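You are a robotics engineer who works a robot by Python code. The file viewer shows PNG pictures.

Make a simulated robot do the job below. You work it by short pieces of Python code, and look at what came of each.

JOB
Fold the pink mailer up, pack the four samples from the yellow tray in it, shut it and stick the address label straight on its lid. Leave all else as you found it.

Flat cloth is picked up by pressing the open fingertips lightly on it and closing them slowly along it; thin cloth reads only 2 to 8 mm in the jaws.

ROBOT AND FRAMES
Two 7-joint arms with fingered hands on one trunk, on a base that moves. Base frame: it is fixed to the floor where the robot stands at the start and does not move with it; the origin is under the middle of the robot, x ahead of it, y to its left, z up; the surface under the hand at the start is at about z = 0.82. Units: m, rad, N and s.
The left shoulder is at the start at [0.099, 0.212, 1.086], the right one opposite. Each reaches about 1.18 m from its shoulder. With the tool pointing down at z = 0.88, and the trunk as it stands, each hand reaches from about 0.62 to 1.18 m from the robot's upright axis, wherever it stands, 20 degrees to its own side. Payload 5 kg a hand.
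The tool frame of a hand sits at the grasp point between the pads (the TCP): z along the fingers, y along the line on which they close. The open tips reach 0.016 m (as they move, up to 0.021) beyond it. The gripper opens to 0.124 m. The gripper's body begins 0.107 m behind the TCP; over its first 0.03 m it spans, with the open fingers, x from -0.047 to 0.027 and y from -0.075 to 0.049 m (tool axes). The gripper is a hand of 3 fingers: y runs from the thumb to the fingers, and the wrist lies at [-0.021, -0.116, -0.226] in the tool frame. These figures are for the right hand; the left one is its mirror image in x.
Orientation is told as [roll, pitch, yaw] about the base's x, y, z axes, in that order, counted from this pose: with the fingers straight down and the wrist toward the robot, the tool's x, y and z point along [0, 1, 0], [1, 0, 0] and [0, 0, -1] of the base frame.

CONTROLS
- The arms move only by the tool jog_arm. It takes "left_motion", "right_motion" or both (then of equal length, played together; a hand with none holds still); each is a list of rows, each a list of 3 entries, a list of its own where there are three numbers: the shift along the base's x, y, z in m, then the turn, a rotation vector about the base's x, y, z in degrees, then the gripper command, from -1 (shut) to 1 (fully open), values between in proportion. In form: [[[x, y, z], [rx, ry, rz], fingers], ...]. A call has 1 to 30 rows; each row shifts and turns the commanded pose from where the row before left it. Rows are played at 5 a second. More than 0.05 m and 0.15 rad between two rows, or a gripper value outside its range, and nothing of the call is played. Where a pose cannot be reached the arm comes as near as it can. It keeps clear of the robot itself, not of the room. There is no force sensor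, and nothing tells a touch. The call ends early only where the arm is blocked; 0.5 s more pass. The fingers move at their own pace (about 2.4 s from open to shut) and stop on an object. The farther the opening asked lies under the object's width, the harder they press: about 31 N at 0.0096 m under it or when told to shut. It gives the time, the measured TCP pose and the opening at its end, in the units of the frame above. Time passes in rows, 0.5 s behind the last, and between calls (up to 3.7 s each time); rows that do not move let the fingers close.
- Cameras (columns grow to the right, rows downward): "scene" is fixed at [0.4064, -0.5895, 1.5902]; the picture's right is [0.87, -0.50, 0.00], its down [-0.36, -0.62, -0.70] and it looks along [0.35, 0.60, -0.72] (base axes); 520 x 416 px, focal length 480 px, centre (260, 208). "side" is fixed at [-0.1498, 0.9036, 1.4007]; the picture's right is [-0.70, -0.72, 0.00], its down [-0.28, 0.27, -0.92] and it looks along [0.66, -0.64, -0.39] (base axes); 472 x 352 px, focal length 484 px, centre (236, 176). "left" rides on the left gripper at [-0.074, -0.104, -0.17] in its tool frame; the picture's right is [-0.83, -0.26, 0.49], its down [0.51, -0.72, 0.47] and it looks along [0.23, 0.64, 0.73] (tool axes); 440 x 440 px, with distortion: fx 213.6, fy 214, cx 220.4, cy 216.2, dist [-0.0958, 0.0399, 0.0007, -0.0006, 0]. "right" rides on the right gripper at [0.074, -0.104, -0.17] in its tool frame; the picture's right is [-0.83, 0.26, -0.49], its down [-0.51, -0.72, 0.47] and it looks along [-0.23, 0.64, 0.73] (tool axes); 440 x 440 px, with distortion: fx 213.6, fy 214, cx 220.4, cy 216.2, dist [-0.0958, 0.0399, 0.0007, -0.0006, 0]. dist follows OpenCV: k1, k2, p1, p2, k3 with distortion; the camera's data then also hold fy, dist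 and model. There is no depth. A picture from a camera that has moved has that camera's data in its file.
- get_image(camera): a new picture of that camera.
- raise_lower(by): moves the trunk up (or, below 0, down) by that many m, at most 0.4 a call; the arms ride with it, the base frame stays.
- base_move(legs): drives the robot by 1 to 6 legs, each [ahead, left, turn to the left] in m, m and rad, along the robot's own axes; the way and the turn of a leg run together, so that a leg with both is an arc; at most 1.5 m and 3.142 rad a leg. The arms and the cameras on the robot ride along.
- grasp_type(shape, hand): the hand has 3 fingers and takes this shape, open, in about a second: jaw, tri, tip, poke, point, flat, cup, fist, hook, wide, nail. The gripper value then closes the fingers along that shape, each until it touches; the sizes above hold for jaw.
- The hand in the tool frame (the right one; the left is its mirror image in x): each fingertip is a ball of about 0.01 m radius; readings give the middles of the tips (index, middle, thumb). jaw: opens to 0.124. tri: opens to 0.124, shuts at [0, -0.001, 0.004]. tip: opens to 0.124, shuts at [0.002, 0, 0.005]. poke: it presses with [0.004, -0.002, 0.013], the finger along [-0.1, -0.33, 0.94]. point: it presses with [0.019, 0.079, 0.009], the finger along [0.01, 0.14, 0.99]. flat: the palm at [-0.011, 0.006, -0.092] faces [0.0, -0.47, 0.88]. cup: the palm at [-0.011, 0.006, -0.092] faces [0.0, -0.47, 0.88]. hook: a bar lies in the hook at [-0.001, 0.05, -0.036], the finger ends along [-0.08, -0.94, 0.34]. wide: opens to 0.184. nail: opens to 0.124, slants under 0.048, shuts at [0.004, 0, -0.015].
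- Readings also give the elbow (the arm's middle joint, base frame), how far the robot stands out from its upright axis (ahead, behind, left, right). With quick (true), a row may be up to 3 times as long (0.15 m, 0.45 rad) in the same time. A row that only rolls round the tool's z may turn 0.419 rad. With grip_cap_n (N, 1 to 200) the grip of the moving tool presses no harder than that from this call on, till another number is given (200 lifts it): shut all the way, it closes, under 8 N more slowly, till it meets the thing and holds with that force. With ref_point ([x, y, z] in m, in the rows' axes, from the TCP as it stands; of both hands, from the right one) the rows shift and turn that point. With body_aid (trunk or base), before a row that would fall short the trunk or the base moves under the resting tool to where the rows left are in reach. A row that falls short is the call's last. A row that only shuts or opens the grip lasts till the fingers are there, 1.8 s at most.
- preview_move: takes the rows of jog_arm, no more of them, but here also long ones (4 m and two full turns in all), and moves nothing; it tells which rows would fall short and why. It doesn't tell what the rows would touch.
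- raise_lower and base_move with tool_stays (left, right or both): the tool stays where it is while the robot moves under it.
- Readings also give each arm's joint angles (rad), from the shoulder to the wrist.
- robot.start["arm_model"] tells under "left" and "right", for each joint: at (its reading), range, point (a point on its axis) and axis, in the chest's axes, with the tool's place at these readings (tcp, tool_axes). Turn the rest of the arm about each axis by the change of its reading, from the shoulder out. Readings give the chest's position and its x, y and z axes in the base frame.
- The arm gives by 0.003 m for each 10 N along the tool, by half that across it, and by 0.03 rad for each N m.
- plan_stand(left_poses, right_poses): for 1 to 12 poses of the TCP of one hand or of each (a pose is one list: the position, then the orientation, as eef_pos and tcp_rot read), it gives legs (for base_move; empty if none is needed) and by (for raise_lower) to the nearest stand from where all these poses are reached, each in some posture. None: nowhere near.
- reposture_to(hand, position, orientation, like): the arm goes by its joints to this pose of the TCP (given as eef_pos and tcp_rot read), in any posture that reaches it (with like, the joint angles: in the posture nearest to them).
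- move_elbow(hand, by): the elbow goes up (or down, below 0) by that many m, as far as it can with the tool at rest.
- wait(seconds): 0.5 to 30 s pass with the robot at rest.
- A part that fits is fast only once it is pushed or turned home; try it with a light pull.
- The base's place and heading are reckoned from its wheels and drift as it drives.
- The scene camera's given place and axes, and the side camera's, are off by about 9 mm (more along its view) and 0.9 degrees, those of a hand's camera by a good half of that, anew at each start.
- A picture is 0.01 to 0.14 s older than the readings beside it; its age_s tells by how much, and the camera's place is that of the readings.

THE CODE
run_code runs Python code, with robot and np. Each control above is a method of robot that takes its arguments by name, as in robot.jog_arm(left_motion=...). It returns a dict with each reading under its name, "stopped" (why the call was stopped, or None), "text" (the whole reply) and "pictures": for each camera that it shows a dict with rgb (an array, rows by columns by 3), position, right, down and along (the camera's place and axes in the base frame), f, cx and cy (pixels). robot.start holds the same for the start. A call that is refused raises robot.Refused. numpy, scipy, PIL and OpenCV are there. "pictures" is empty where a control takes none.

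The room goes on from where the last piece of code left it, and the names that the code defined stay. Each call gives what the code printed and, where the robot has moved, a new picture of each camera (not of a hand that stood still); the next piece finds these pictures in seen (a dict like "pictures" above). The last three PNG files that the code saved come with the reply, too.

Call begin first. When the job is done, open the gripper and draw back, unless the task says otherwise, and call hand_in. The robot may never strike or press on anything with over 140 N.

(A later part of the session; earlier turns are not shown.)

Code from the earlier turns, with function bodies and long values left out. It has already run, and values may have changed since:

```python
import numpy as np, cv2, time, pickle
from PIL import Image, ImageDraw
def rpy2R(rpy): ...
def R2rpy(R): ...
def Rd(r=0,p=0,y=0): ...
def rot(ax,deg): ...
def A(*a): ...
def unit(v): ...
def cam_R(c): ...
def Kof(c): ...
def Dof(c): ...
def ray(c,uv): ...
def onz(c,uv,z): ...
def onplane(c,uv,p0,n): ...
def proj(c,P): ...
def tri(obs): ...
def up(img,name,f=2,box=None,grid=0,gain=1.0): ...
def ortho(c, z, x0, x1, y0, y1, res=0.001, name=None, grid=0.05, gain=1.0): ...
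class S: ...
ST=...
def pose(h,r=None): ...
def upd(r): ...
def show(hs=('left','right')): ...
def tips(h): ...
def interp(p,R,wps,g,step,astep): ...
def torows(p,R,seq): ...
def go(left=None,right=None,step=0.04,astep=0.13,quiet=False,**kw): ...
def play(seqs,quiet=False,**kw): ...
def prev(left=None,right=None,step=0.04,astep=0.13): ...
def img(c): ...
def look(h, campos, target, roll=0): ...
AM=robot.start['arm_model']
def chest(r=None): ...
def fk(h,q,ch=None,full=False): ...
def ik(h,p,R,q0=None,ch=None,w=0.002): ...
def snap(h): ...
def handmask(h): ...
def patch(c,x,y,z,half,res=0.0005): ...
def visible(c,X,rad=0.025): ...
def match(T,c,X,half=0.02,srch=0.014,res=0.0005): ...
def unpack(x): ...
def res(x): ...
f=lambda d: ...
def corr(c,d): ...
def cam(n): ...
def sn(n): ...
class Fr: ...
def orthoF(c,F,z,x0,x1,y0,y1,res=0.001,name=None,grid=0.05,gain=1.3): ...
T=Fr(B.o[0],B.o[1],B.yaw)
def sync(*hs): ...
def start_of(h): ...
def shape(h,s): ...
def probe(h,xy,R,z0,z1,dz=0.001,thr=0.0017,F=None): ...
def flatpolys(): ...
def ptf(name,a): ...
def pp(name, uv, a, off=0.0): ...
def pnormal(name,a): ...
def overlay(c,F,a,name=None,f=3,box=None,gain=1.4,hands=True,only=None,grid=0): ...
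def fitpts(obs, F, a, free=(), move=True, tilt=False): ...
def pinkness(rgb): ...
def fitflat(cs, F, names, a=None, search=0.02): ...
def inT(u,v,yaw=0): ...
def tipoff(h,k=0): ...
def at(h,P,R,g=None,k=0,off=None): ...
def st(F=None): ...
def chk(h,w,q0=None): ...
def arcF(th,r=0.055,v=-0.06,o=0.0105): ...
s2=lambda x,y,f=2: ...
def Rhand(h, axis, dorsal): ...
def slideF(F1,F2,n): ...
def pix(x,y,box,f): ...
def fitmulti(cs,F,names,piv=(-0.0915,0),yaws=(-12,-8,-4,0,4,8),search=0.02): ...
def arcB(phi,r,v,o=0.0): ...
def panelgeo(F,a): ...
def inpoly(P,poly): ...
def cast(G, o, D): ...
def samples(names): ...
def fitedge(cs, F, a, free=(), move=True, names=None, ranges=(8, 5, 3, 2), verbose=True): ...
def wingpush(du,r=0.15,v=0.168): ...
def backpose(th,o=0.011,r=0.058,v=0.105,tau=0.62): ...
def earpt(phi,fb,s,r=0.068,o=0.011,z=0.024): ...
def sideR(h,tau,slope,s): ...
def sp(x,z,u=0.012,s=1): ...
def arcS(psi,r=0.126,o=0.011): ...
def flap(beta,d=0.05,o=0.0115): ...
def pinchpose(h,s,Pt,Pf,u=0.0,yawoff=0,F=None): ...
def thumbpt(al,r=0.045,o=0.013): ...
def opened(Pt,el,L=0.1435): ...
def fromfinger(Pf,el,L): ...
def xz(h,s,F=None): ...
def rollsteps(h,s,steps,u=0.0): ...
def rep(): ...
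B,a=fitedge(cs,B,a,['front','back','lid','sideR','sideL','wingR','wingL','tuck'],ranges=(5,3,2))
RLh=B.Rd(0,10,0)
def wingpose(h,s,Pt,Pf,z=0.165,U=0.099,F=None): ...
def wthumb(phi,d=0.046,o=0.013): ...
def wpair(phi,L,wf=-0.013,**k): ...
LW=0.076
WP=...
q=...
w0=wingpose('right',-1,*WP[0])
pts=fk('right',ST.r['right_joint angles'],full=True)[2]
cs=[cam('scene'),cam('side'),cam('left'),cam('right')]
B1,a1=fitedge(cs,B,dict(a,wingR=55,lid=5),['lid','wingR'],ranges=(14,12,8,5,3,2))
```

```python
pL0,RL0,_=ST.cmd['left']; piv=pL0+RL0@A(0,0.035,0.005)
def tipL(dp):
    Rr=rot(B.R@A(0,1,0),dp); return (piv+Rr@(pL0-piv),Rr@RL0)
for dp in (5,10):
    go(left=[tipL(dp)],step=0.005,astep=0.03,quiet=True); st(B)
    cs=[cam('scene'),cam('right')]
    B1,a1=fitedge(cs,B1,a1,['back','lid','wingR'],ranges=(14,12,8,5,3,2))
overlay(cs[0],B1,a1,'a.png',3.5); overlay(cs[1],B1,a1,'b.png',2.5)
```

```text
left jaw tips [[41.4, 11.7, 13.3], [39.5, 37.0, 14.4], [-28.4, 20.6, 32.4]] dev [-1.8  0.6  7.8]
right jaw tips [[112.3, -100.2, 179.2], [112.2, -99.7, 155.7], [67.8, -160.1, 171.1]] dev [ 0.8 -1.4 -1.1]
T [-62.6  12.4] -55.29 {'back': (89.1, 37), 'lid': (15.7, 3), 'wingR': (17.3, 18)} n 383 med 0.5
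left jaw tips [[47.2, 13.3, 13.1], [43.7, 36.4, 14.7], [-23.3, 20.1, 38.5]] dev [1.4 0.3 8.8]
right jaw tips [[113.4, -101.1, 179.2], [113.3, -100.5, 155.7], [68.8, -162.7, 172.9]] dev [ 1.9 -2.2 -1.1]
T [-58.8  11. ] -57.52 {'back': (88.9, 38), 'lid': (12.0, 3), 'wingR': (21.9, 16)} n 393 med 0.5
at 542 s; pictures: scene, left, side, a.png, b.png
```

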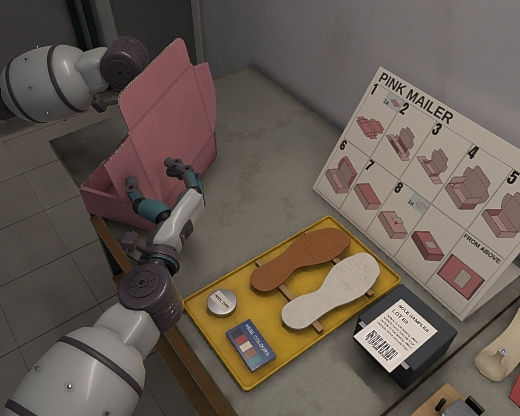

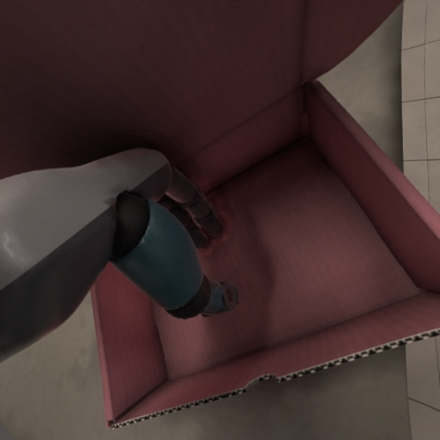

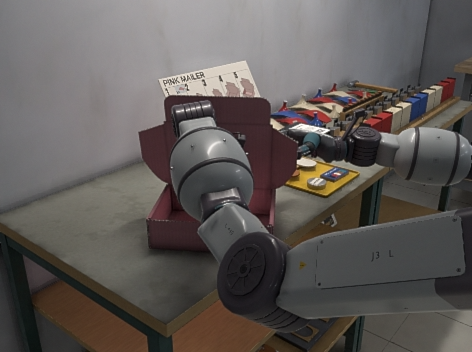

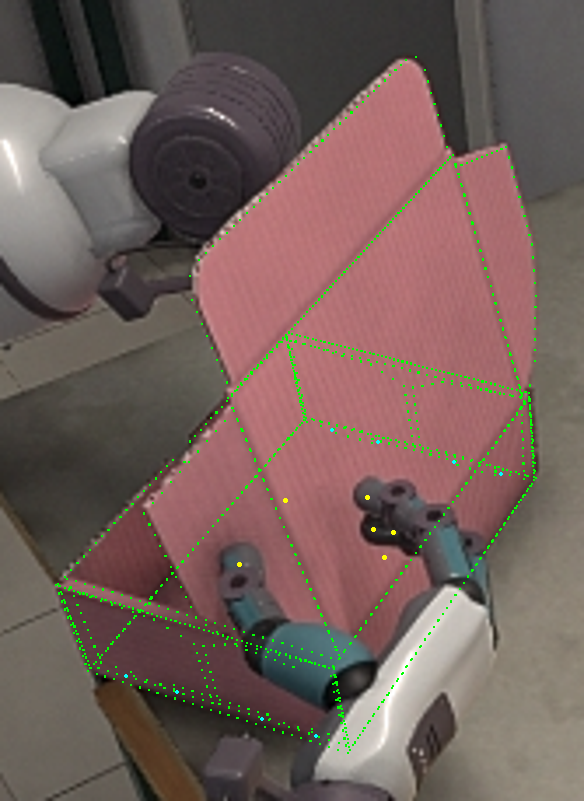

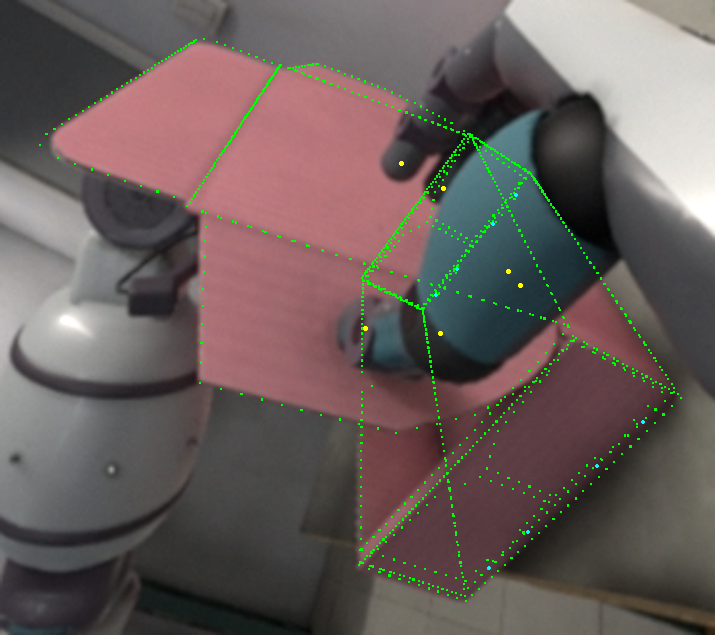

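```python
import time
cs={n:cam(n) for n in ('scene','side','left','right')}
up(cs['scene'],'a.png',2); up(cs['side'],'b.png',2)
im=Image.new('RGB',(1320,660)); im.paste(up(cs['left'],None,1.5),(0,0)); im.paste(up(cs['right'],None,1.5),(660,0)); im.save('c.png')
show(); st(B1); print(a1)
```

```text
left [0.6141 0.2405 0.8515] [ -0.1  17.1 -47.6] w 0.0518 jaw q [ 1.5   0.16 -0.76  1.15  0.85 -1.54 -0.3 ] elb [0.22 0.47 1.  ]
right [0.5563 0.0755 0.9919] [90.1  0.   4.9] w 0.0557 jaw q [ 1.    0.87 -0.61  1.66  2.4  -0.45  0.16] elb [ 0.07 -0.37  0.96]
t 542.4 stopped None chest [-0.1895, 0.1689, 1.2358] base [-0.2405, 0.1598, 0.112]
left jaw tips [[38.5, 13.4, 13.1], [33.6, 36.2, 14.7], [-32.3, 16.0, 38.5]] dev [1.4 0.4 8.8]
right jaw tips [[111.4, -96.8, 179.2], [111.3, -96.2, 155.7], [70.6, -161.0, 172.9]] dev [ 2.  -2.1 -1.1]
{'front': 89.37869737267498, 'back': 88.93706408865926, 'lid': 12.044381706798644, 'wingL': 3, 'wingR': 21.870239297410162, 'ebL': 90, 'efL': 90, 'sideL': 89.96093448639007, 'stripL': 90, 'inL': 90, 'ebR': 90, 'efR': 90, 'sideR': 90.187228421055, 'stripR': 90, 'inR': 90, 'tuck': 0}
at 542 s; pictures: a.png, b.png, c.png
```

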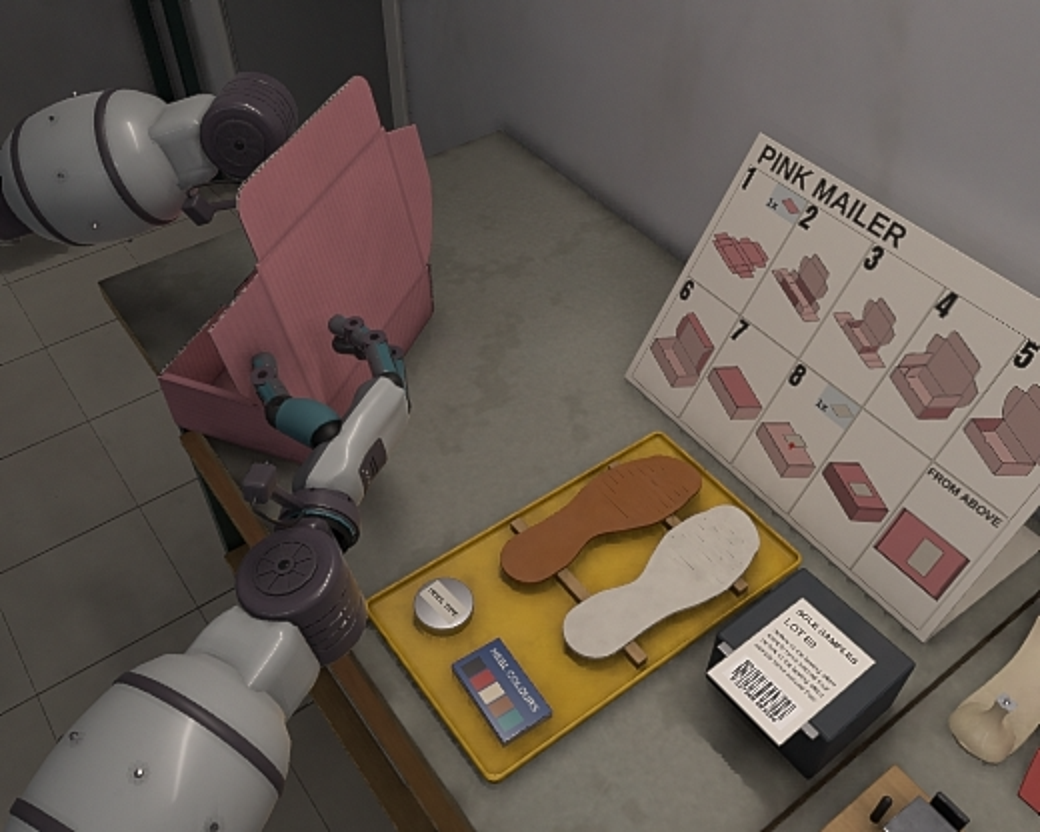

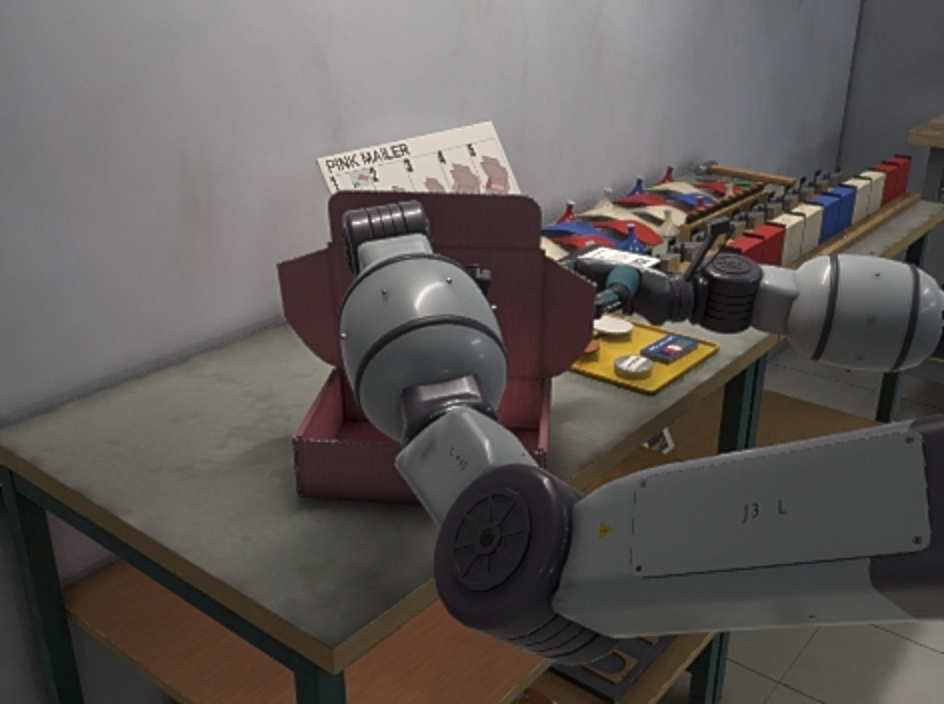

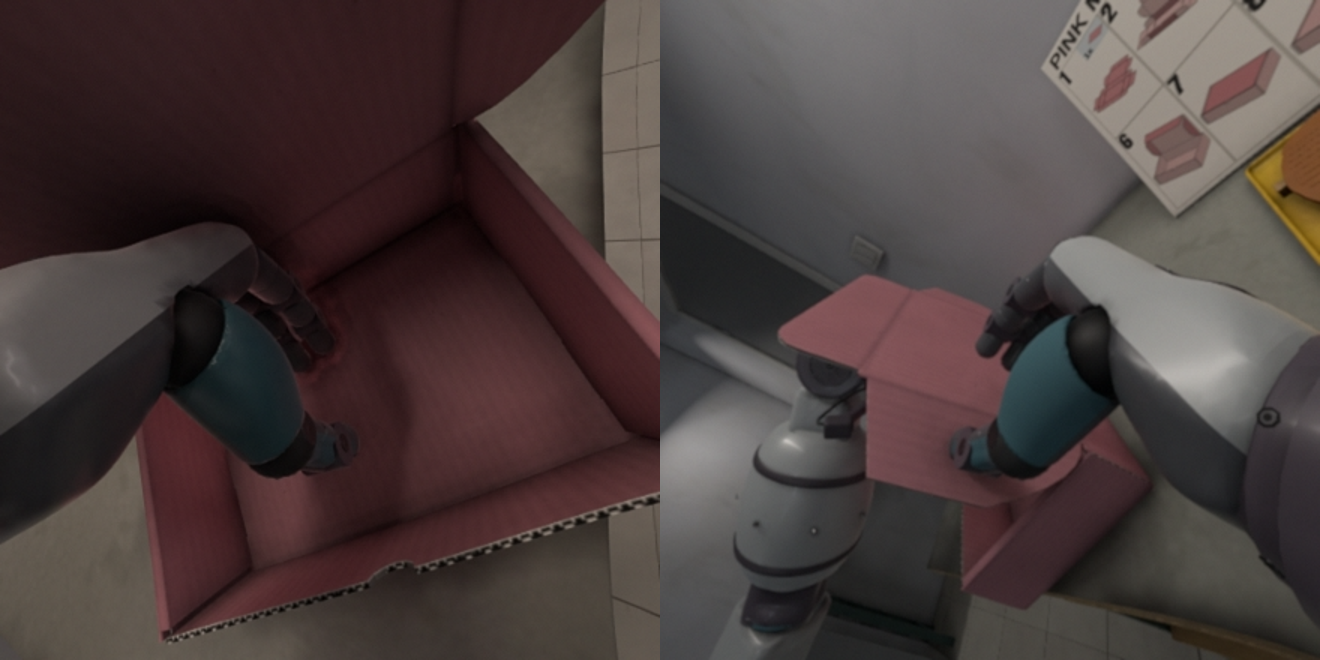

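```python
print(np.round(WP,3).tolist() if not isinstance(WP[0],tuple) else [np.round(w,3).tolist() for w in WP], LW)
print(np.round(AM['right']['range'],2).tolist()); print(np.round(AM['left']['range'],2).tolist())
src='''
def two(h,Pt,Pf,xdir,dg=0):
    # thumb-tip centre at Pt, middle of the two finger-tip centres at Pf (world); tool x near xdir
    y=unit(Pf-Pt); x=unit(np.array(xdir,float)-y*(np.array(xdir)@y)); R=np.array([x,y,np.cross(x,y)]).T
    half=np.linalg.norm(Pf-Pt)/2; g=float(np.clip((half-0.041)/0.031+dg,-1,1))
    return ((Pt+Pf)/2-R@A(0,0,0.005),R,g)
def wpt(F,s,al,th,hh,d,o=0.0115):
    aa=dict(a); aa.update(back=89,lid=al); n='wingL' if s>0 else 'wingR'; aa[n]=th
    return F.w(pp(n,(165+hh,s*(124.5+d)),aa,off=-o))
def lpt(F,s,al,hh,d,o=0.0115):
    aa=dict(a); aa.update(back=89,lid=al)
    return F.w(pp('lid',(165+hh,s*(124.5-d)),aa,off=-o))
def qpath(h,W,q=None):
    q=np.array(ST.r[h+'_joint angles']) if q is None else q
    for w in W:
        q,e=ik(h,w[0],w[1],q); print((T.l(w[0])*1000).round(0),np.degrees(R2rpy(w[1])).round(0),None if len(w)<3 or w[2] is None else round(w[2],2),q.round(2),round(e,4))
    return q
'''
exec(src); open('lib8.py','w').write(src)
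W=[]
for al,th,d,df,of in [(5,-5,52,10,0.03),(8,10,52,15,0.028),(10,25,52,20,0.025),(10,45,51,25,0.02),(10,60,50,30,0.018),(8,75,50,30,0.016),(6,90,50,30,0.014),(5,105,50,35,0.012),(5,120,50,40,0.0115),(5,136,50,45,0.0115)]:
    Pt=wpt(B1,-1,al,th,68,d); Pf=lpt(B1,-1,al,68,df,of); Pf[2]=Pt[2]
    W.append(two('right',Pt,Pf,[0,0,1])); print(th,(B1.l(Pt)*1000).round(0),(B1.l(Pf)*1000).round(0))
qpath('right',W)
```

```text
[[[-0.046, -0.035], [0.029, -0.05]], [[-0.046, -0.013], [0.027, -0.034]], [[-0.048, -0.001], [0.023, -0.027]], [[-0.046, 0.012], [0.022, -0.021]], [[-0.042, 0.023], [0.023, -0.016]], [[-0.034, 0.033], [0.026, -0.013]], [[-0.024, 0.041], [0.029, -0.013]], [[-0.013, 0.046], [0.035, -0.013]], [[-0.005, 0.048], [0.041, -0.013]], [[0.004, 0.048], [0.049, -0.013]]] 0.076
[[-1.15, 2.97], [-0.4, 2.57], [-2.57, 2.57], [0.03, 2.51], [-2.86, 2.86], [-2.01, 2.01], [-3.0, 3.0]]
[[-1.15, 2.97], [-0.4, 2.57], [-2.57, 2.57], [0.03, 2.51], [-2.86, 2.86], [-2.01, 2.01], [-3.0, 3.0]]
-5 [ 104. -175.  144.] [ 118. -114.  144.]
10 [  87. -178.  143.] [ 112. -110.  143.]
25 [  71. -176.  140.] [ 107. -105.  140.]
45 [  55. -169.  138.] [102. -99. 138.]
60 [  45. -159.  136.] [100. -94. 136.]
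75 [  40. -149.  137.] [100. -95. 137.]
90 [  37. -136.  138.] [101. -94. 138.]
105 [  37. -123.  139.] [100. -90. 139.]
120 [  39. -109.  139.] [100. -85. 139.]
136 [ 45. -97. 140.] [100. -80. 140.]
[-120. -165.  144.] [90.  0. 26.] -0.32 [ 1.14  0.76 -0.63  1.31  2.49 -1.04  0.02] 0.0
[-125. -155.  143.] [90.  0. 19.] -0.15 [ 1.06  0.8  -0.6   1.45  2.48 -0.83  0.04] 0.0
[-129. -144.  140.] [90.  0. 12.] -0.02 [ 0.99  0.83 -0.59  1.56  2.46 -0.66  0.06] 0.0
[-130. -132.  138.] [90.  0.  5.] 0.03 [ 0.94  0.85 -0.59  1.67  2.43 -0.44  0.09] 0.0
[-128. -123.  136.] [90.  0. -1.] 0.05 [ 0.92  0.87 -0.63  1.74  2.4  -0.27  0.11] 0.0
[-125. -118.  137.] [90.  0. -9.] -0.01 [ 0.93  0.91 -0.71  1.82  2.4  -0.03  0.13] 0.0
[-121. -114.  138.] [ 90.   0. -18.] -0.1 [ 0.97  0.93 -0.81  1.9   2.47  0.23  0.07] 0.0
[-114. -108.  139.] [ 90.   0. -23.] -0.17 [ 0.99  0.91 -0.85  1.92  2.51  0.37  0.02] 0.0
[-106. -104.  139.] [ 90.   0. -29.] -0.27 [ 1.    0.88 -0.88  1.94  2.54  0.51 -0.03] 0.0
[ -97. -101.  140.] [ 90.   0. -34.] -0.4 [ 1.01  0.84 -0.88  1.95  2.55  0.63 -0.07] 0.0
at 542 s; pictures: none, as the robot has not moved
```

```python
p,R=start_of('right')
go(right=[(p+B1.R@A(0.03,0,0),R,None),W[0],W[0]],step=0.015,astep=0.08)
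c0=[cam(n) for n in ('scene','side','left','right')]
B2,a2=fitedge(c0,B1,dict(a1,lid=4,wingR=5),free=('lid','wingR','back','tuck','wingL'))
go(right=W[1:4],step=0.008,astep=0.06)
st(B2)
c1=[cam(n) for n in ('scene','side','left','right')]
B3,a3=fitedge(c1,B2,dict(a2,lid=10,wingR=42),free=('lid','wingR','back','tuck','wingL'))
def mosaic(ims,name):
    Wd=sum(i.width for i in ims); H=max(i.height for i in ims); im=Image.new('RGB',(Wd,H)); x=0
    for i in ims: im.paste(i,(x,0)); x+=i.width
    im.save(name)
mosaic([overlay(c1[0],B3,a3,None,3),overlay(c1[3],B3,a3,None,2.5)],'a.png')
```

```text
right err [-0.0006 -0.     -0.0005] ang [ 0.2 -0.3  0.1]
right [0.5571 0.0492 0.9644] [90.  -0.3 26.2] w 0.0423 jaw q [ 1.13  0.75 -0.61  1.3   2.48 -1.05  0.02] elb [ 0.13 -0.32  0.95]
t 545.2 stopped None chest [-0.1895, 0.169, 1.2367] base [-0.2406, 0.1599, 0.112]
T [-59.8  12.3] -56.98 {'lid': (11.2, 6), 'wingR': (7.0, 47), 'back': (84.1, 63), 'tuck': (0.9, 103), 'wingL': (5.0, 78)} n 793 med 0.49
right err [-0.0015 -0.0017 -0.0009] ang [-0.  -0.4  0.1]
right [0.5422 0.0793 0.9579] [90.  -0.4  4.8] w 0.0652 jaw q [ 0.92  0.84 -0.57  1.66  2.41 -0.46  0.09] elb [ 0.06 -0.36  0.94]
t 547.3 stopped None chest [-0.1897, 0.169, 1.2362] base [-0.2406, 0.1599, 0.112]
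left jaw tips [[33.0, 9.4, 12.2], [32.3, 33.2, 12.9], [-32.5, 15.7, 37.9]] dev [-0.8 -0.5  6.9]
right jaw tips [[101.9, -103.6, 145.7], [102.3, -103.6, 121.6], [53.6, -174.1, 136.9]] dev [ 0.3 -2.2 -0.9]
T [-58.3  13.4] -57.29 {'lid': (14.1, 42), 'wingR': (42.0, 76), 'back': (85.5, 56), 'tuck': (1.2, 102), 'wingL': (6.1, 75)} n 789 med 0.49
at 547 s; pictures: scene, right, side, a.png
```

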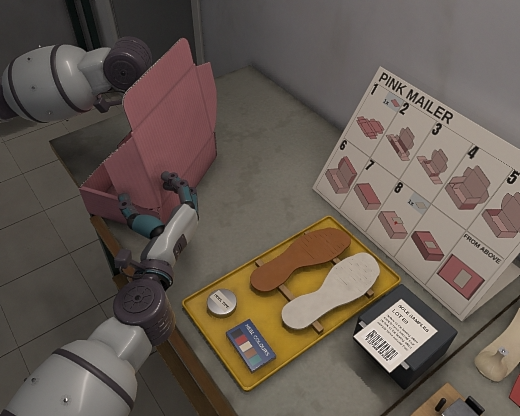

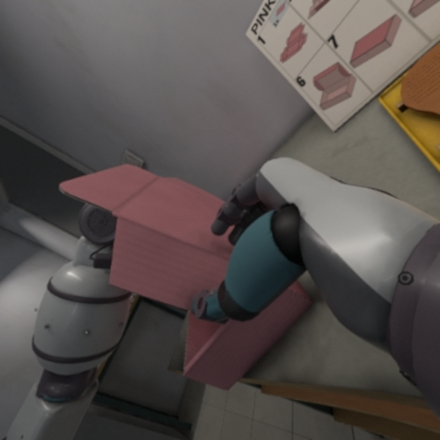

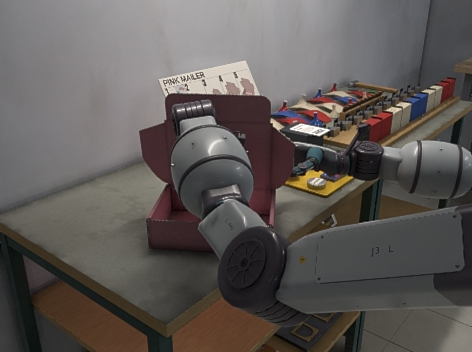

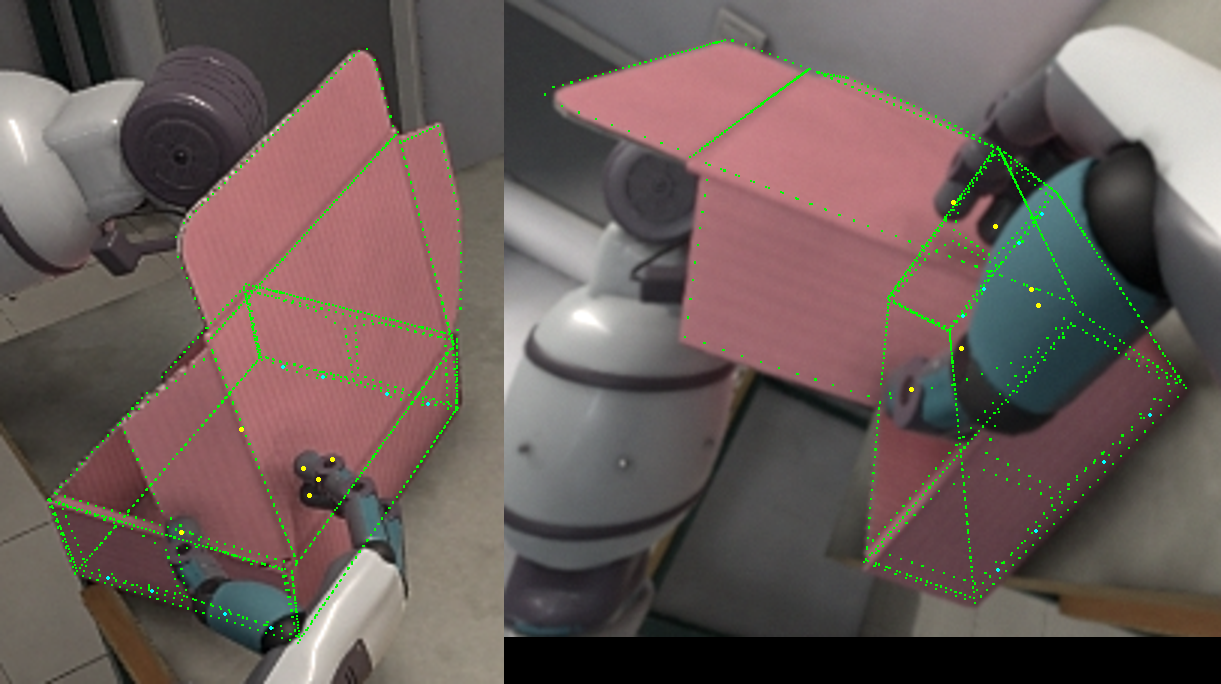

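```python
src='''
BK=85.5
def wpt(F,s,al,th,hh,d,o=0.0115):
    aa=dict(a); aa.update(back=BK,lid=al); n='wingL' if s>0 else 'wingR'; aa[n]=th
    return F.w(pp(n,(165+hh,s*(124.5+d)),aa,off=-o))
def lpt(F,s,al,hh,d,o=0.0115):
    aa=dict(a); aa.update(back=BK,lid=al)
    return F.w(pp('lid',(165+hh,s*(124.5-d)),aa,off=-o))
def mosaic(ims,name):
    Wd=sum(i.width for i in ims); H=max(i.height for i in ims); im=Image.new('RGB',(Wd,H)); x=0
    for i in ims: im.paste(i,(x,0)); x+=i.width
    im.save(name)
def cams(ns=('scene','side','left','right')): return [cam(n) for n in ns]
def wingW(h,F,s,L,hh=68):
    W=[]
    for al,th,d,df,of in L:
        Pt=wpt(F,s,al,th,hh,d); Pf=lpt(F,s,al,hh,df,of); Pf[2]=Pt[2]
        W.append(two(h,Pt,Pf,[0,0,1 if h=='right' else -1]))
    return W
'''
exec(src); open('lib8.py','a').write(src)
W=wingW('right',B3,-1,[(14,55,52,28,0.018),(14,67,51,30,0.017),(13,80,50,30,0.016),(12,92,50,30,0.014)])
go(right=W,step=0.008,astep=0.06)
st(B3)
c1=cams()
B4,a4=fitedge(c1,B3,dict(a3,lid=12,wingR=88),free=('lid','wingR','back','tuck','wingL'))
mosaic([overlay(c1[0],B4,a4,None,3),overlay(c1[3],B4,a4,None,2.5)],'a.png')
```

```text
right err [-0.001  -0.0021 -0.0008] ang [ 0.  -0.4  0.1]
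right [0.5518 0.0999 0.9558] [ 90.1  -0.3 -18.7] w 0.054 jaw q [ 0.98  0.93 -0.84  1.89  2.37  0.26  0.17] elb [ 0.06 -0.39  0.97]
t 549.7 stopped None chest [-0.1895, 0.169, 1.2362] base [-0.2405, 0.1599, 0.112]
left jaw tips [[33.4, 8.0, 12.2], [33.3, 32.3, 13.1], [-32.1, 13.8, 38.0]] dev [-0.4 -0.3  7. ]
right jaw tips [[102.4, -96.5, 144.8], [102.5, -97.3, 120.2], [40.0, -137.2, 134.1]] dev [ 1.  -2.1 -0.8]
T [-57.8  13.4] -56.68 {'lid': (7.3, 61), 'wingR': (88.8, 100), 'back': (88.8, 47), 'tuck': (-2.4, 71), 'wingL': (-1.2, 52)} n 809 med 0.54
at 550 s; pictures: scene, right, side, a.png
```

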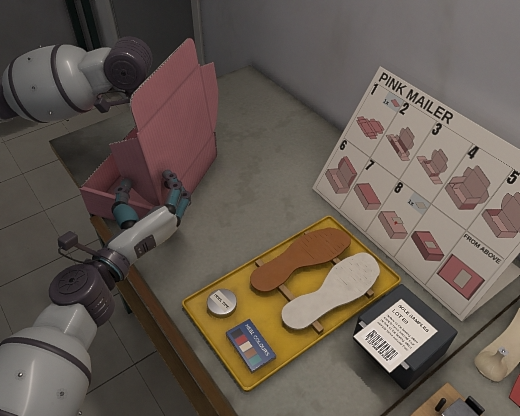

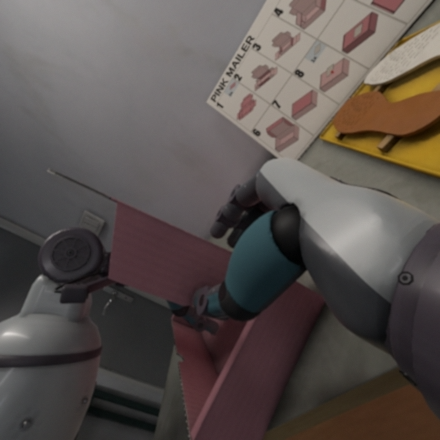

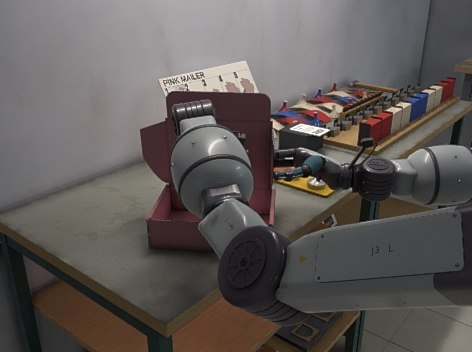

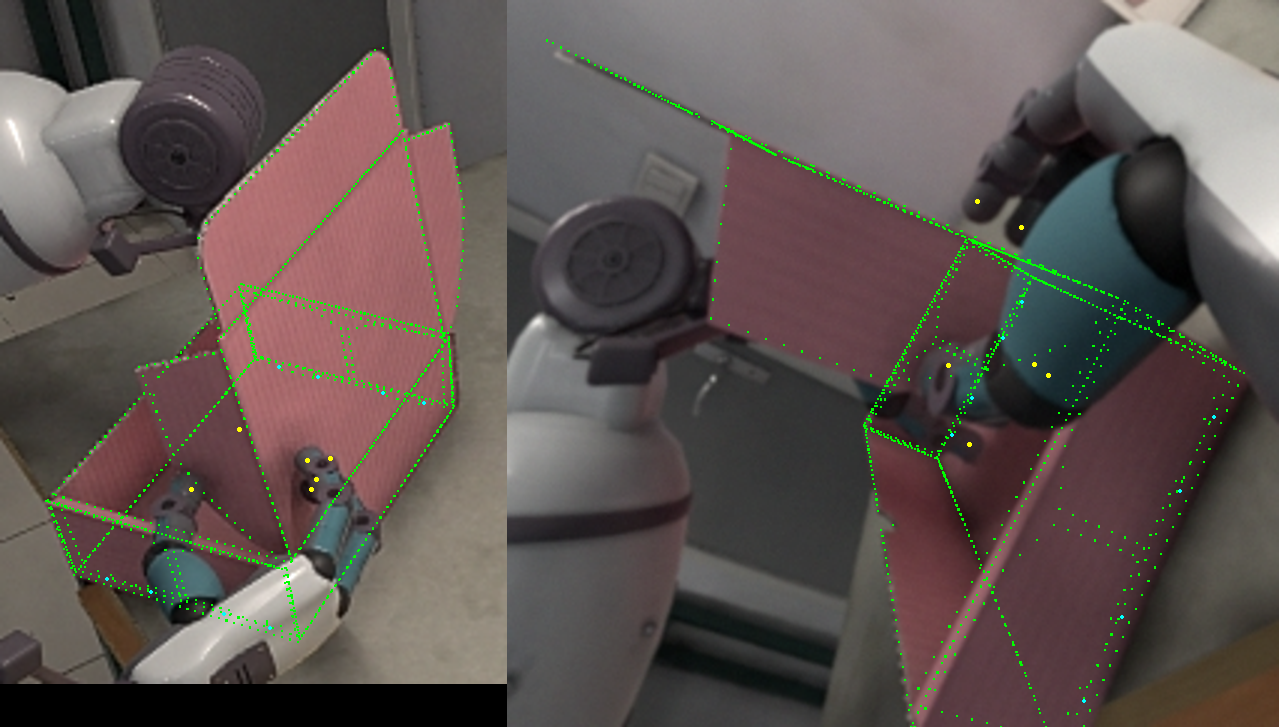

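```python
BK=88.8
W=wingW('right',B4,-1,[(7,100,50,32,0.013),(7,110,50,36,0.012),(7,120,50,41,0.0115),(7,128,50,45,0.0115),(7,135,50,48,0.0115)])
W2=[]
for w in W: W2+= [w,w]
go(right=W2+[W[-1]]*2,step=0.008,astep=0.06)
st(B4)
c1=cams()
B5,a5=fitedge(c1,B4,dict(a4,lid=7,wingR=133),free=('lid','wingR','back','tuck','wingL'))
mosaic([overlay(c1[0],B5,a5,None,3),overlay(c1[3],B5,a5,None,2.5)],'a.png')
```

```text
right err [-0.0013 -0.0021 -0.0009] ang [ 0.2 -0.3  0.2]
right [0.5735 0.1176 0.9583] [ 90.3  -0.2 -29.2] w 0.0388 jaw q [ 1.06  0.88 -0.95  1.92  2.49  0.54  0.04] elb [ 0.08 -0.37  0.96]
t 552.8 stopped None chest [-0.1898, 0.169, 1.2362] base [-0.2406, 0.1599, 0.112]
left jaw tips [[33.1, 7.3, 12.5], [33.2, 31.5, 13.4], [-32.3, 13.8, 38.3]] dev [-0.6 -0.3  7.3]
right jaw tips [[95.6, -80.9, 146.1], [97.3, -80.0, 122.4], [44.8, -101.2, 138.2]] dev [ 0.7 -2.3 -0.9]
T [-58.1  13.3] -56.8 {'lid': (3.2, 39), 'wingR': (130.3, 68), 'back': (91.2, 50), 'tuck': (-0.3, 69), 'wingL': (-3.6, 53)} n 813 med 0.52
at 553 s; pictures: scene, right, side, a.png
```

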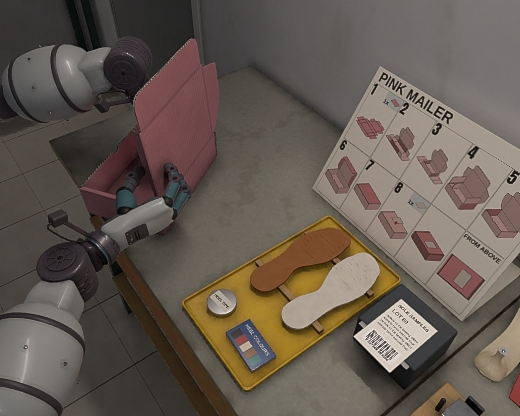

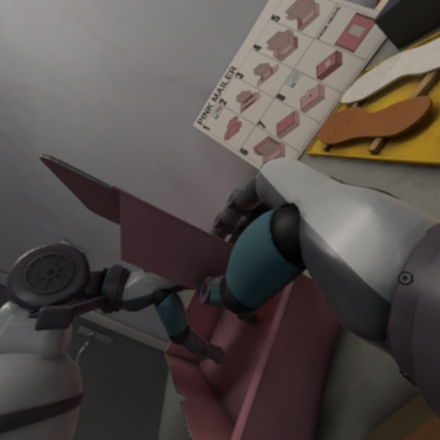

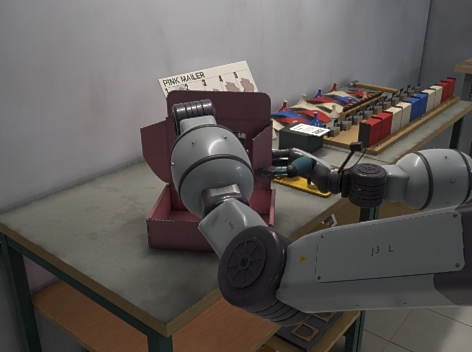

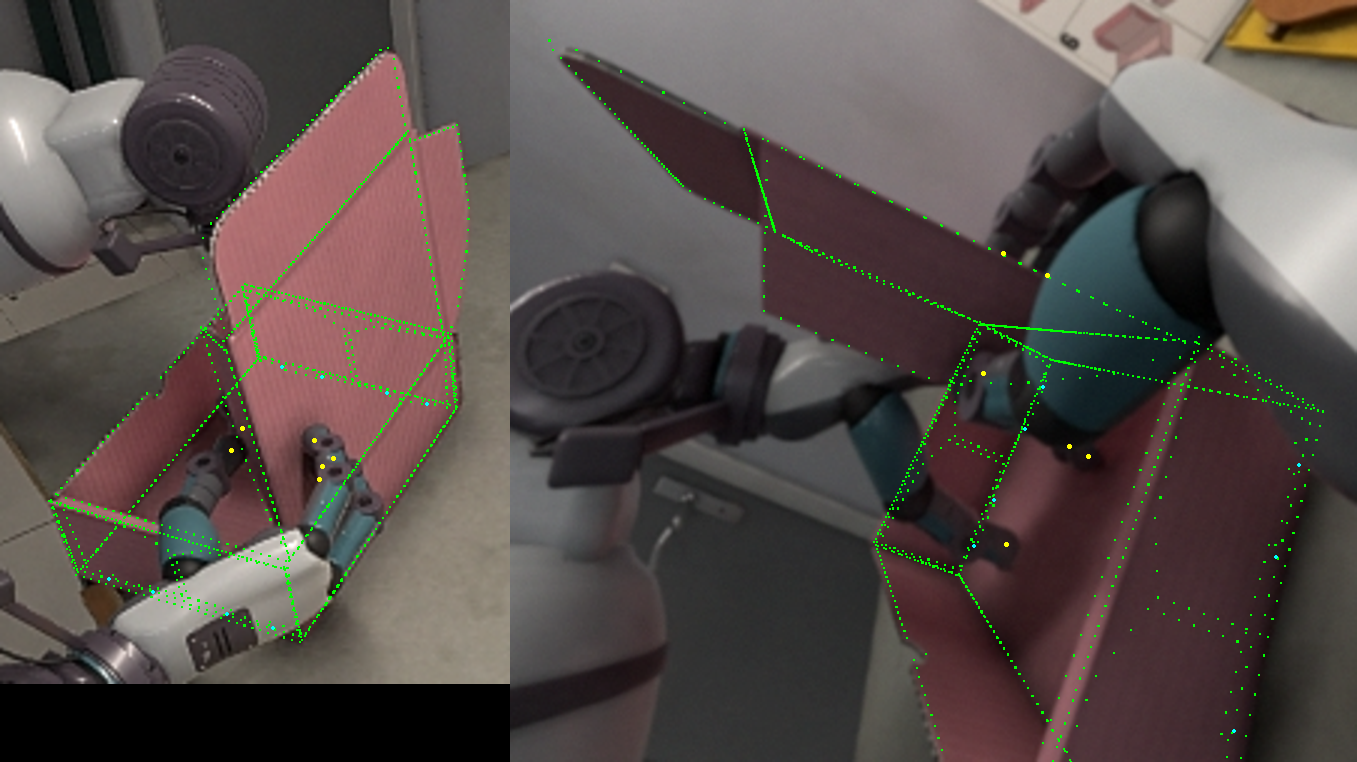

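```python
Wx=wingW('right',B4,-1,[(7,141,50,50,0.0115)])[0]
go(right=[Wx]*4,step=0.008,astep=0.06); st(B5)
c1=cams(); _,a6=fitedge(c1,B5,dict(a5,wingR=135),free=('lid','wingR','back'))
# release back along the arc, fingers kept off the lid
Wb=wingW('right',B4,-1,[(7,120,50,41,0.016),(7,100,50,32,0.02),(7,85,50,25,0.022),(7,70,50,15,0.025)])
go(right=Wb,step=0.01,astep=0.08,quiet=True)
p,R=start_of('right')
go(right=[(p+B5.R@A(0.01,-0.06,0.02),R,None)],step=0.02)
c1=cams(); B6,a6=fitedge(c1,B5,dict(a5,wingR=90),free=('lid','wingR','back','tuck','wingL'))
mosaic([overlay(c1[0],B6,a6,None,3),overlay(c1[3],B6,a6,None,2.5)],'a.png')
```

```text
right err [-0.0016 -0.0016 -0.0018] ang [-0.4 -0.3  0.2]
right [0.5766 0.119  0.9578] [ 89.8  -0.5 -30.4] w 0.0333 jaw q [ 1.08  0.87 -0.96  1.92  2.51  0.57  0.02] elb [ 0.09 -0.36  0.96]
t 554.1 stopped None chest [-0.1897, 0.1689, 1.2362] base [-0.2406, 0.1599, 0.112]
left jaw tips [[34.5, 8.0, 12.8], [33.2, 32.0, 12.6], [-32.3, 14.1, 37.5]] dev [-0.5 -0.2  6.5]
right jaw tips [[95.2, -77.4, 146.0], [97.8, -77.4, 122.1], [48.1, -96.5, 137.0]] dev [ 0.2 -2.2 -1.8]
T [-56.1  13. ] -56.67 {'lid': (3.8, 48), 'wingR': (136.7, 72), 'back': (91.1, 52)} n 813 med 0.51
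right err [-0.0006  0.0004 -0.0009] ang [-0.3 -0.2  0.1]
right [0.506  0.04   0.9784] [ 89.8  -0.2 -17.7] w 0.0589 jaw q [ 0.81  1.08 -0.67  2.    2.3   0.2   0.29] elb [ 0.   -0.44  1.  ]
t 557.5 stopped None chest [-0.1896, 0.1692, 1.2362] base [-0.2406, 0.1599, 0.112]
T [-56.9  11.6] -57.07 {'lid': (5.1, 90), 'wingR': (94.9, 79), 'back': (90.0, 91), 'tuck': (-1.5, 108), 'wingL': (1.5, 102)} n 1015 med 0.5
at 558 s; pictures: scene, right, side, a.png
```

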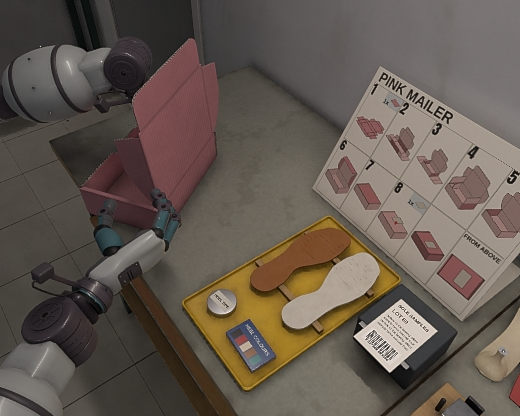

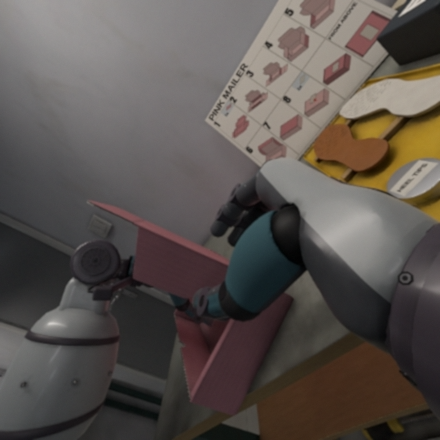

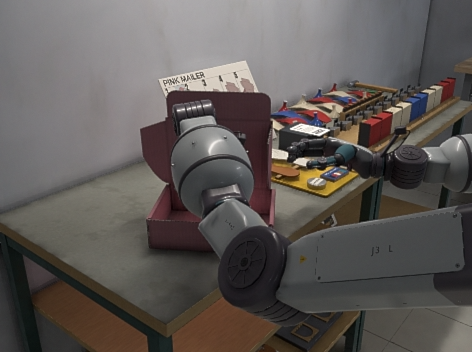

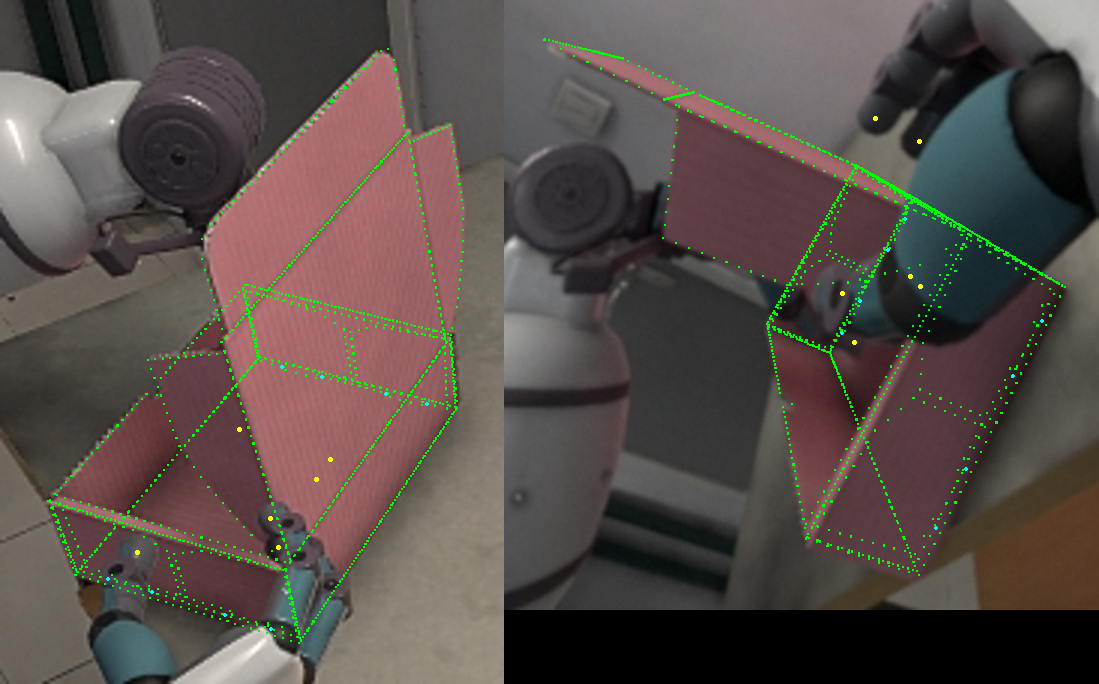

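```python
B=B6; a=dict(a6); a.update(tuck=0,wingL=2)
p,R=start_of('left')
go(left=[(p+B.R@A(-0.002,0,0.015),R,None),(p+B.R@A(-0.018,0,0.10),R,None),(p+B.R@A(-0.06,0,0.16),R,None)],step=0.02)
print('right path')
pr,Rr=start_of('right')
Rh=lambda yaw:rpy2R(np.radians([90,0,yaw]))
WR=[(T.w(-0.21,-0.24,0.20),Rh(-10),0.0),(T.w(-0.21,-0.24,0.22),Rh(25),0.0),(T.w(-0.21,-0.22,0.20),rpy2R(np.radians([45,0,15])),0.0),(T.w(-0.21,-0.2,0.18),T.Rd(0,0,0),0.0)]
seq=interp(pr,Rr,WR,0,0.1,0.3); q=qpath('right',seq)
Bn=inT(-0.048,0.06,55)
print('grasp'); 
seq=interp(*WR[-1][:2],[(B.w(-0.0925,0,0.14),B.Rd(0,0,0),0),(B.w(-0.0925,0,0.04),B.Rd(0,0,0),0)],0,0.1,0.3); q=qpath('right',seq,q)
print('slide')
Fs=slideF(B,Bn,6); print(Fs)
q=qpath('right',[(F.w(-0.0925,0,0.04),F.Rd(0,0,0),0) for F in Fs],q)
print('left path')
pl,Rl=start_of('left')
WL=[(T.w(-0.2,0.36,0.2),T.Rd(0,0,-20),0.0),(T.w(-0.2,0.40,0.22),rpy2R(np.radians([-45,0,-5])),0.0),(T.w(-0.2,0.40,0.22),rpy2R(np.radians([-90,0,-12])),0.0)]
q=qpath('left',interp(pl,Rl,WL,0,0.1,0.3))
```

```text
left err [-0.0012  0.0014  0.0002] ang [ 0.  -0.2 -0.4]
left [0.5735 0.2891 1.0029] [  0.2  19.9 -47.8] w 0.0508 jaw q [ 1.66  0.3  -0.82  1.35  1.06 -1.74 -0.17] elb [0.23 0.55 1.07]
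t 560.0 stopped None chest [-0.1886, 0.1696, 1.2379] base [-0.2406, 0.1599, 0.112]
right path
[-210. -240.  200.] [ 90.   0. -10.] 0.0 [ 0.5   1.09 -0.21  1.99  2.41 -0.18  0.22] 0.0
[-210. -240.  207.] [90.  0.  2.] 0.0 [ 0.61  1.05 -0.22  1.87  2.46 -0.48  0.18] 0.0
[-210. -240.  213.] [90. -0. 13.] 0.0 [ 0.75  1.   -0.28  1.73  2.49 -0.77  0.16] 0.0
[-210. -240.  220.] [90.  0. 25.] 0.0 [ 0.91  0.95 -0.35  1.59  2.5  -1.04  0.16] 0.0
[-210. -233.  213.] [75.  1. 22.] 0.0 [ 0.96  1.05 -0.42  1.69  2.3  -0.94  0.22] 0.0
[-210. -227.  207.] [60.  1. 18.] 0.0 [ 1.04  1.14 -0.5   1.81  2.04 -0.86  0.36] 0.0
[-210. -220.  200.] [45.  0. 15.] 0.0 [ 1.14  1.18 -0.58  1.92  1.69 -0.87  0.57] 0.0
[-210. -213.  193.] [30.  1. 12.] 0.0 [ 1.25  1.14 -0.65  2.01  1.36 -1.04  0.77] 0.0
[-210. -207.  187.] [15.  1.  9.] 0.0 [ 1.36  1.07 -0.73  2.09  1.09 -1.28  0.88] 0.0
[-210. -200.  180.] [-0.  0.  7.] 0.0 [ 1.46  0.98 -0.85  2.14  0.87 -1.53  0.92] 0.0
grasp
[-184. -128.  170.] [ 0.  0. -8.] 0 [ 1.53  0.76 -0.94  2.07  0.68 -1.77  1.2 ] 0.0
[-159.  -55.  160.] [  0.   0. -22.] 0 [ 1.57  0.54 -1.01  1.94  0.55 -1.97  1.43] 0.0
[-133.   17.  150.] [  0.   0. -36.] 0 [ 1.83  0.4  -1.35  1.74  0.75 -1.98  1.85] 0.0
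[-107.   89.  140.] [  0.   0. -51.] 0 [ 1.96  0.2  -1.52  1.47  0.94 -1.98  2.14] 0.0
[-107.   89.   40.] [  0.   0. -51.] 0 [ 1.86  0.19 -1.59  1.42  0.86 -1.88  2.18] 0.0
slide
[Fr(0.6006,0.2402,-31.83,0.8210), Fr(0.6011,0.2483,-13.15,0.8210), Fr(0.6017,0.2565,5.52,0.8210), Fr(0.6022,0.2647,24.20,0.8210), Fr(0.6028,0.2729,42.88,0.8210), Fr(0.6033,0.2811,61.56,0.8210)]
[-128.   77.   40.] [  0.   0. -32.] 0 [ 1.88  0.31 -1.64  1.62  0.81 -1.73  1.98] 0.0
[-141.   59.   40.] [  0.   0. -13.] 0 [ 1.91  0.43 -1.68  1.76  0.76 -1.53  1.76] 0.0
[-145.   37.   40.] [0. 0. 6.] 0 [ 1.93  0.54 -1.71  1.83  0.75 -1.29  1.48] 0.0
[-139.   16.   40.] [ 0.  0. 24.] 0 [ 1.96  0.64 -1.74  1.83  0.84 -1.02  1.13] 0.0
[-124.   -3.   40.] [ 0.  0. 43.] 0 [ 1.98  0.68 -1.76  1.74  1.09 -0.78  0.63] 0.0
[-101.  -16.   40.] [ 0.  0. 62.] 0 [ 1.91  0.68 -1.65  1.59  1.48 -0.76 -0.06] 0.0
left path
[-107.  142.  186.] [  1.  15. -39.] 0.0 [ 1.56  0.46 -0.73  1.58  1.04 -1.73 -0.02] 0.0
[-138.  215.  191.] [  2.  10. -30.] 0.0 [ 1.45  0.62 -0.62  1.76  1.04 -1.69  0.09] 0.0
[-169.  287.  195.] [  1.   5. -22.] 0.0 [ 1.32  0.78 -0.49  1.91  1.04 -1.62  0.18] 0.0
[-200.  360.  200.] [ -0.   0. -13.] 0.0 [ 1.15  0.93 -0.33  2.01  1.06 -1.53  0.27] 0.0
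[-200.  373.  207.] [-15.  -1. -11.] 0.0 [ 1.07  0.92 -0.18  1.92  1.25 -1.48  0.29] 0.0
[-200.  387.  213.] [-30.  -1.  -8.] 0.0 [ 1.    0.88 -0.05  1.83  1.42 -1.45  0.31] 0.0
[-200.  400.  220.] [-45.   0.  -5.] 0.0 [ 0.94  0.83  0.06  1.74  1.56 -1.44  0.35] 0.0
[-200.  400.  220.] [-60.   1.  -7.] 0.0 [ 0.92  0.76  0.12  1.62  1.73 -1.47  0.34] 0.0
[-200.  400.  220.] [-75.   1. -10.] 0.0 [ 0.91  0.67  0.17  1.52  1.88 -1.5   0.35] 0.0
[-200.  400.  220.] [-90.   0. -12.] 0.0 [ 0.9   0.59  0.21  1.43  2.02 -1.52  0.39] 0.0
at 560 s; pictures: scene, left, side
```

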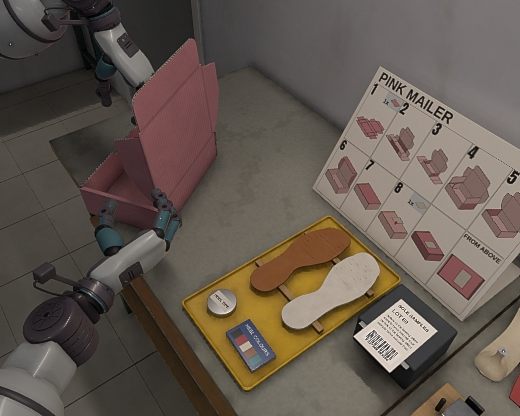

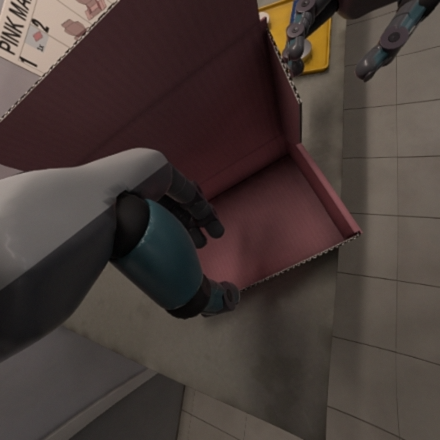

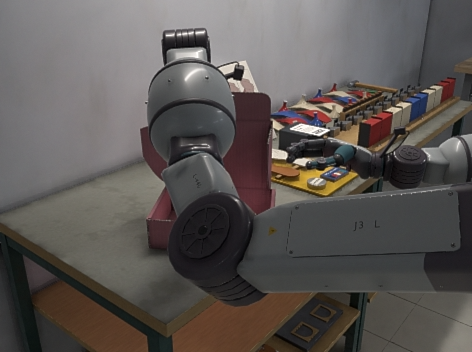

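```python
WR=[(T.w(-0.21,-0.25,0.20),Rh(-10),0.0),(T.w(-0.21,-0.28,0.22),Rh(25),0.0),(T.w(-0.21,-0.32,0.22),rpy2R(np.radians([45,0,15])),0.0),(T.w(-0.21,-0.38,0.20),T.Rd(0,0,0),0.0)]
go(right=WR,step=0.03,astep=0.1)
go(left=[(B.w(-0.0925,-0.008,0.15),B.Rd(0,0,0),-0.2),(B.w(-0.0925,-0.008,0.10),B.Rd(0,0,0),-0.2)],step=0.025)
c1=cams(); B,a=fitedge(c1,B,a,free=('lid','wingR','back','tuck','wingL','front'))
mosaic([overlay(c1[0],B,a,None,3),overlay(c1[2],B,a,None,1.8)],'a.png')
q=qpath('left',[(F.w(-0.0925,-0.008,0.04),F.Rd(0,0,0),0) for F in [B]+slideF(B,Bn,6)])
```

```text
right err [-0.0007 -0.0005 -0.0021] ang [-0.   0.3  0. ]
right [ 0.4919 -0.1751  1.0189] [0.  0.3 6.6] w 0.0613 jaw q [ 1.26  1.25 -0.58  2.01  1.08 -1.33  0.61] elb [ 0.04 -0.47  1.13]
t 566.6 stopped None chest [-0.1882, 0.1689, 1.2362] base [-0.2406, 0.1599, 0.112]
left err [ 0.0018  0.0003 -0.0026] ang [ 0.   0.  -0.1]
left [0.5368 0.2986 0.9184] [  0.    0.  -50.6] w 0.0508 jaw q [ 1.36  0.47 -0.69  1.65  1.08 -1.4  -0.23] elb [0.13 0.62 0.97]
t 568.1 stopped None chest [-0.187, 0.1693, 1.2362] base [-0.2405, 0.1599, 0.112]
T [-56.4  11.5] -57.1 {'lid': (5.7, 77), 'wingR': (100.0, 97), 'back': (89.7, 113), 'tuck': (-2.2, 70), 'wingL': (1.9, 66), 'front': (85.6, 53)} n 828 med 0.52
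[-113.   85.   40.] [  0.   0. -51.] 0 [ 1.3   0.47 -0.71  1.62  1.05 -1.33 -0.27] 0.0
[-132.   71.   40.] [  0.   0. -32.] 0 [ 1.22  0.45 -0.69  1.77  0.76 -1.38  0.13] 0.0
[-143.   51.   40.] [  0.   0. -13.] 0 [ 1.18  0.38 -0.7   1.84  0.48 -1.51  0.47] 0.0
[-145.   29.   40.] [0. 0. 6.] 0 [ 1.17  0.27 -0.73  1.84  0.24 -1.67  0.76] 0.0
[-137.    8.   40.] [ 0.  0. 24.] 0 [ 1.2   0.16 -0.76  1.75  0.04 -1.83  1.  ] 0.0
[-119.   -9.   40.] [ 0.  0. 43.] 0 [ 1.24  0.04 -0.76  1.6  -0.12 -1.97  1.22] 0.0
[-95. -20.  40.] [ 0.  0. 62.] 0 [ 1.18 -0.25 -0.47  1.39 -0.58 -1.98  1.21] 0.0
at 568 s; pictures: scene, right, left, side, a.png
```

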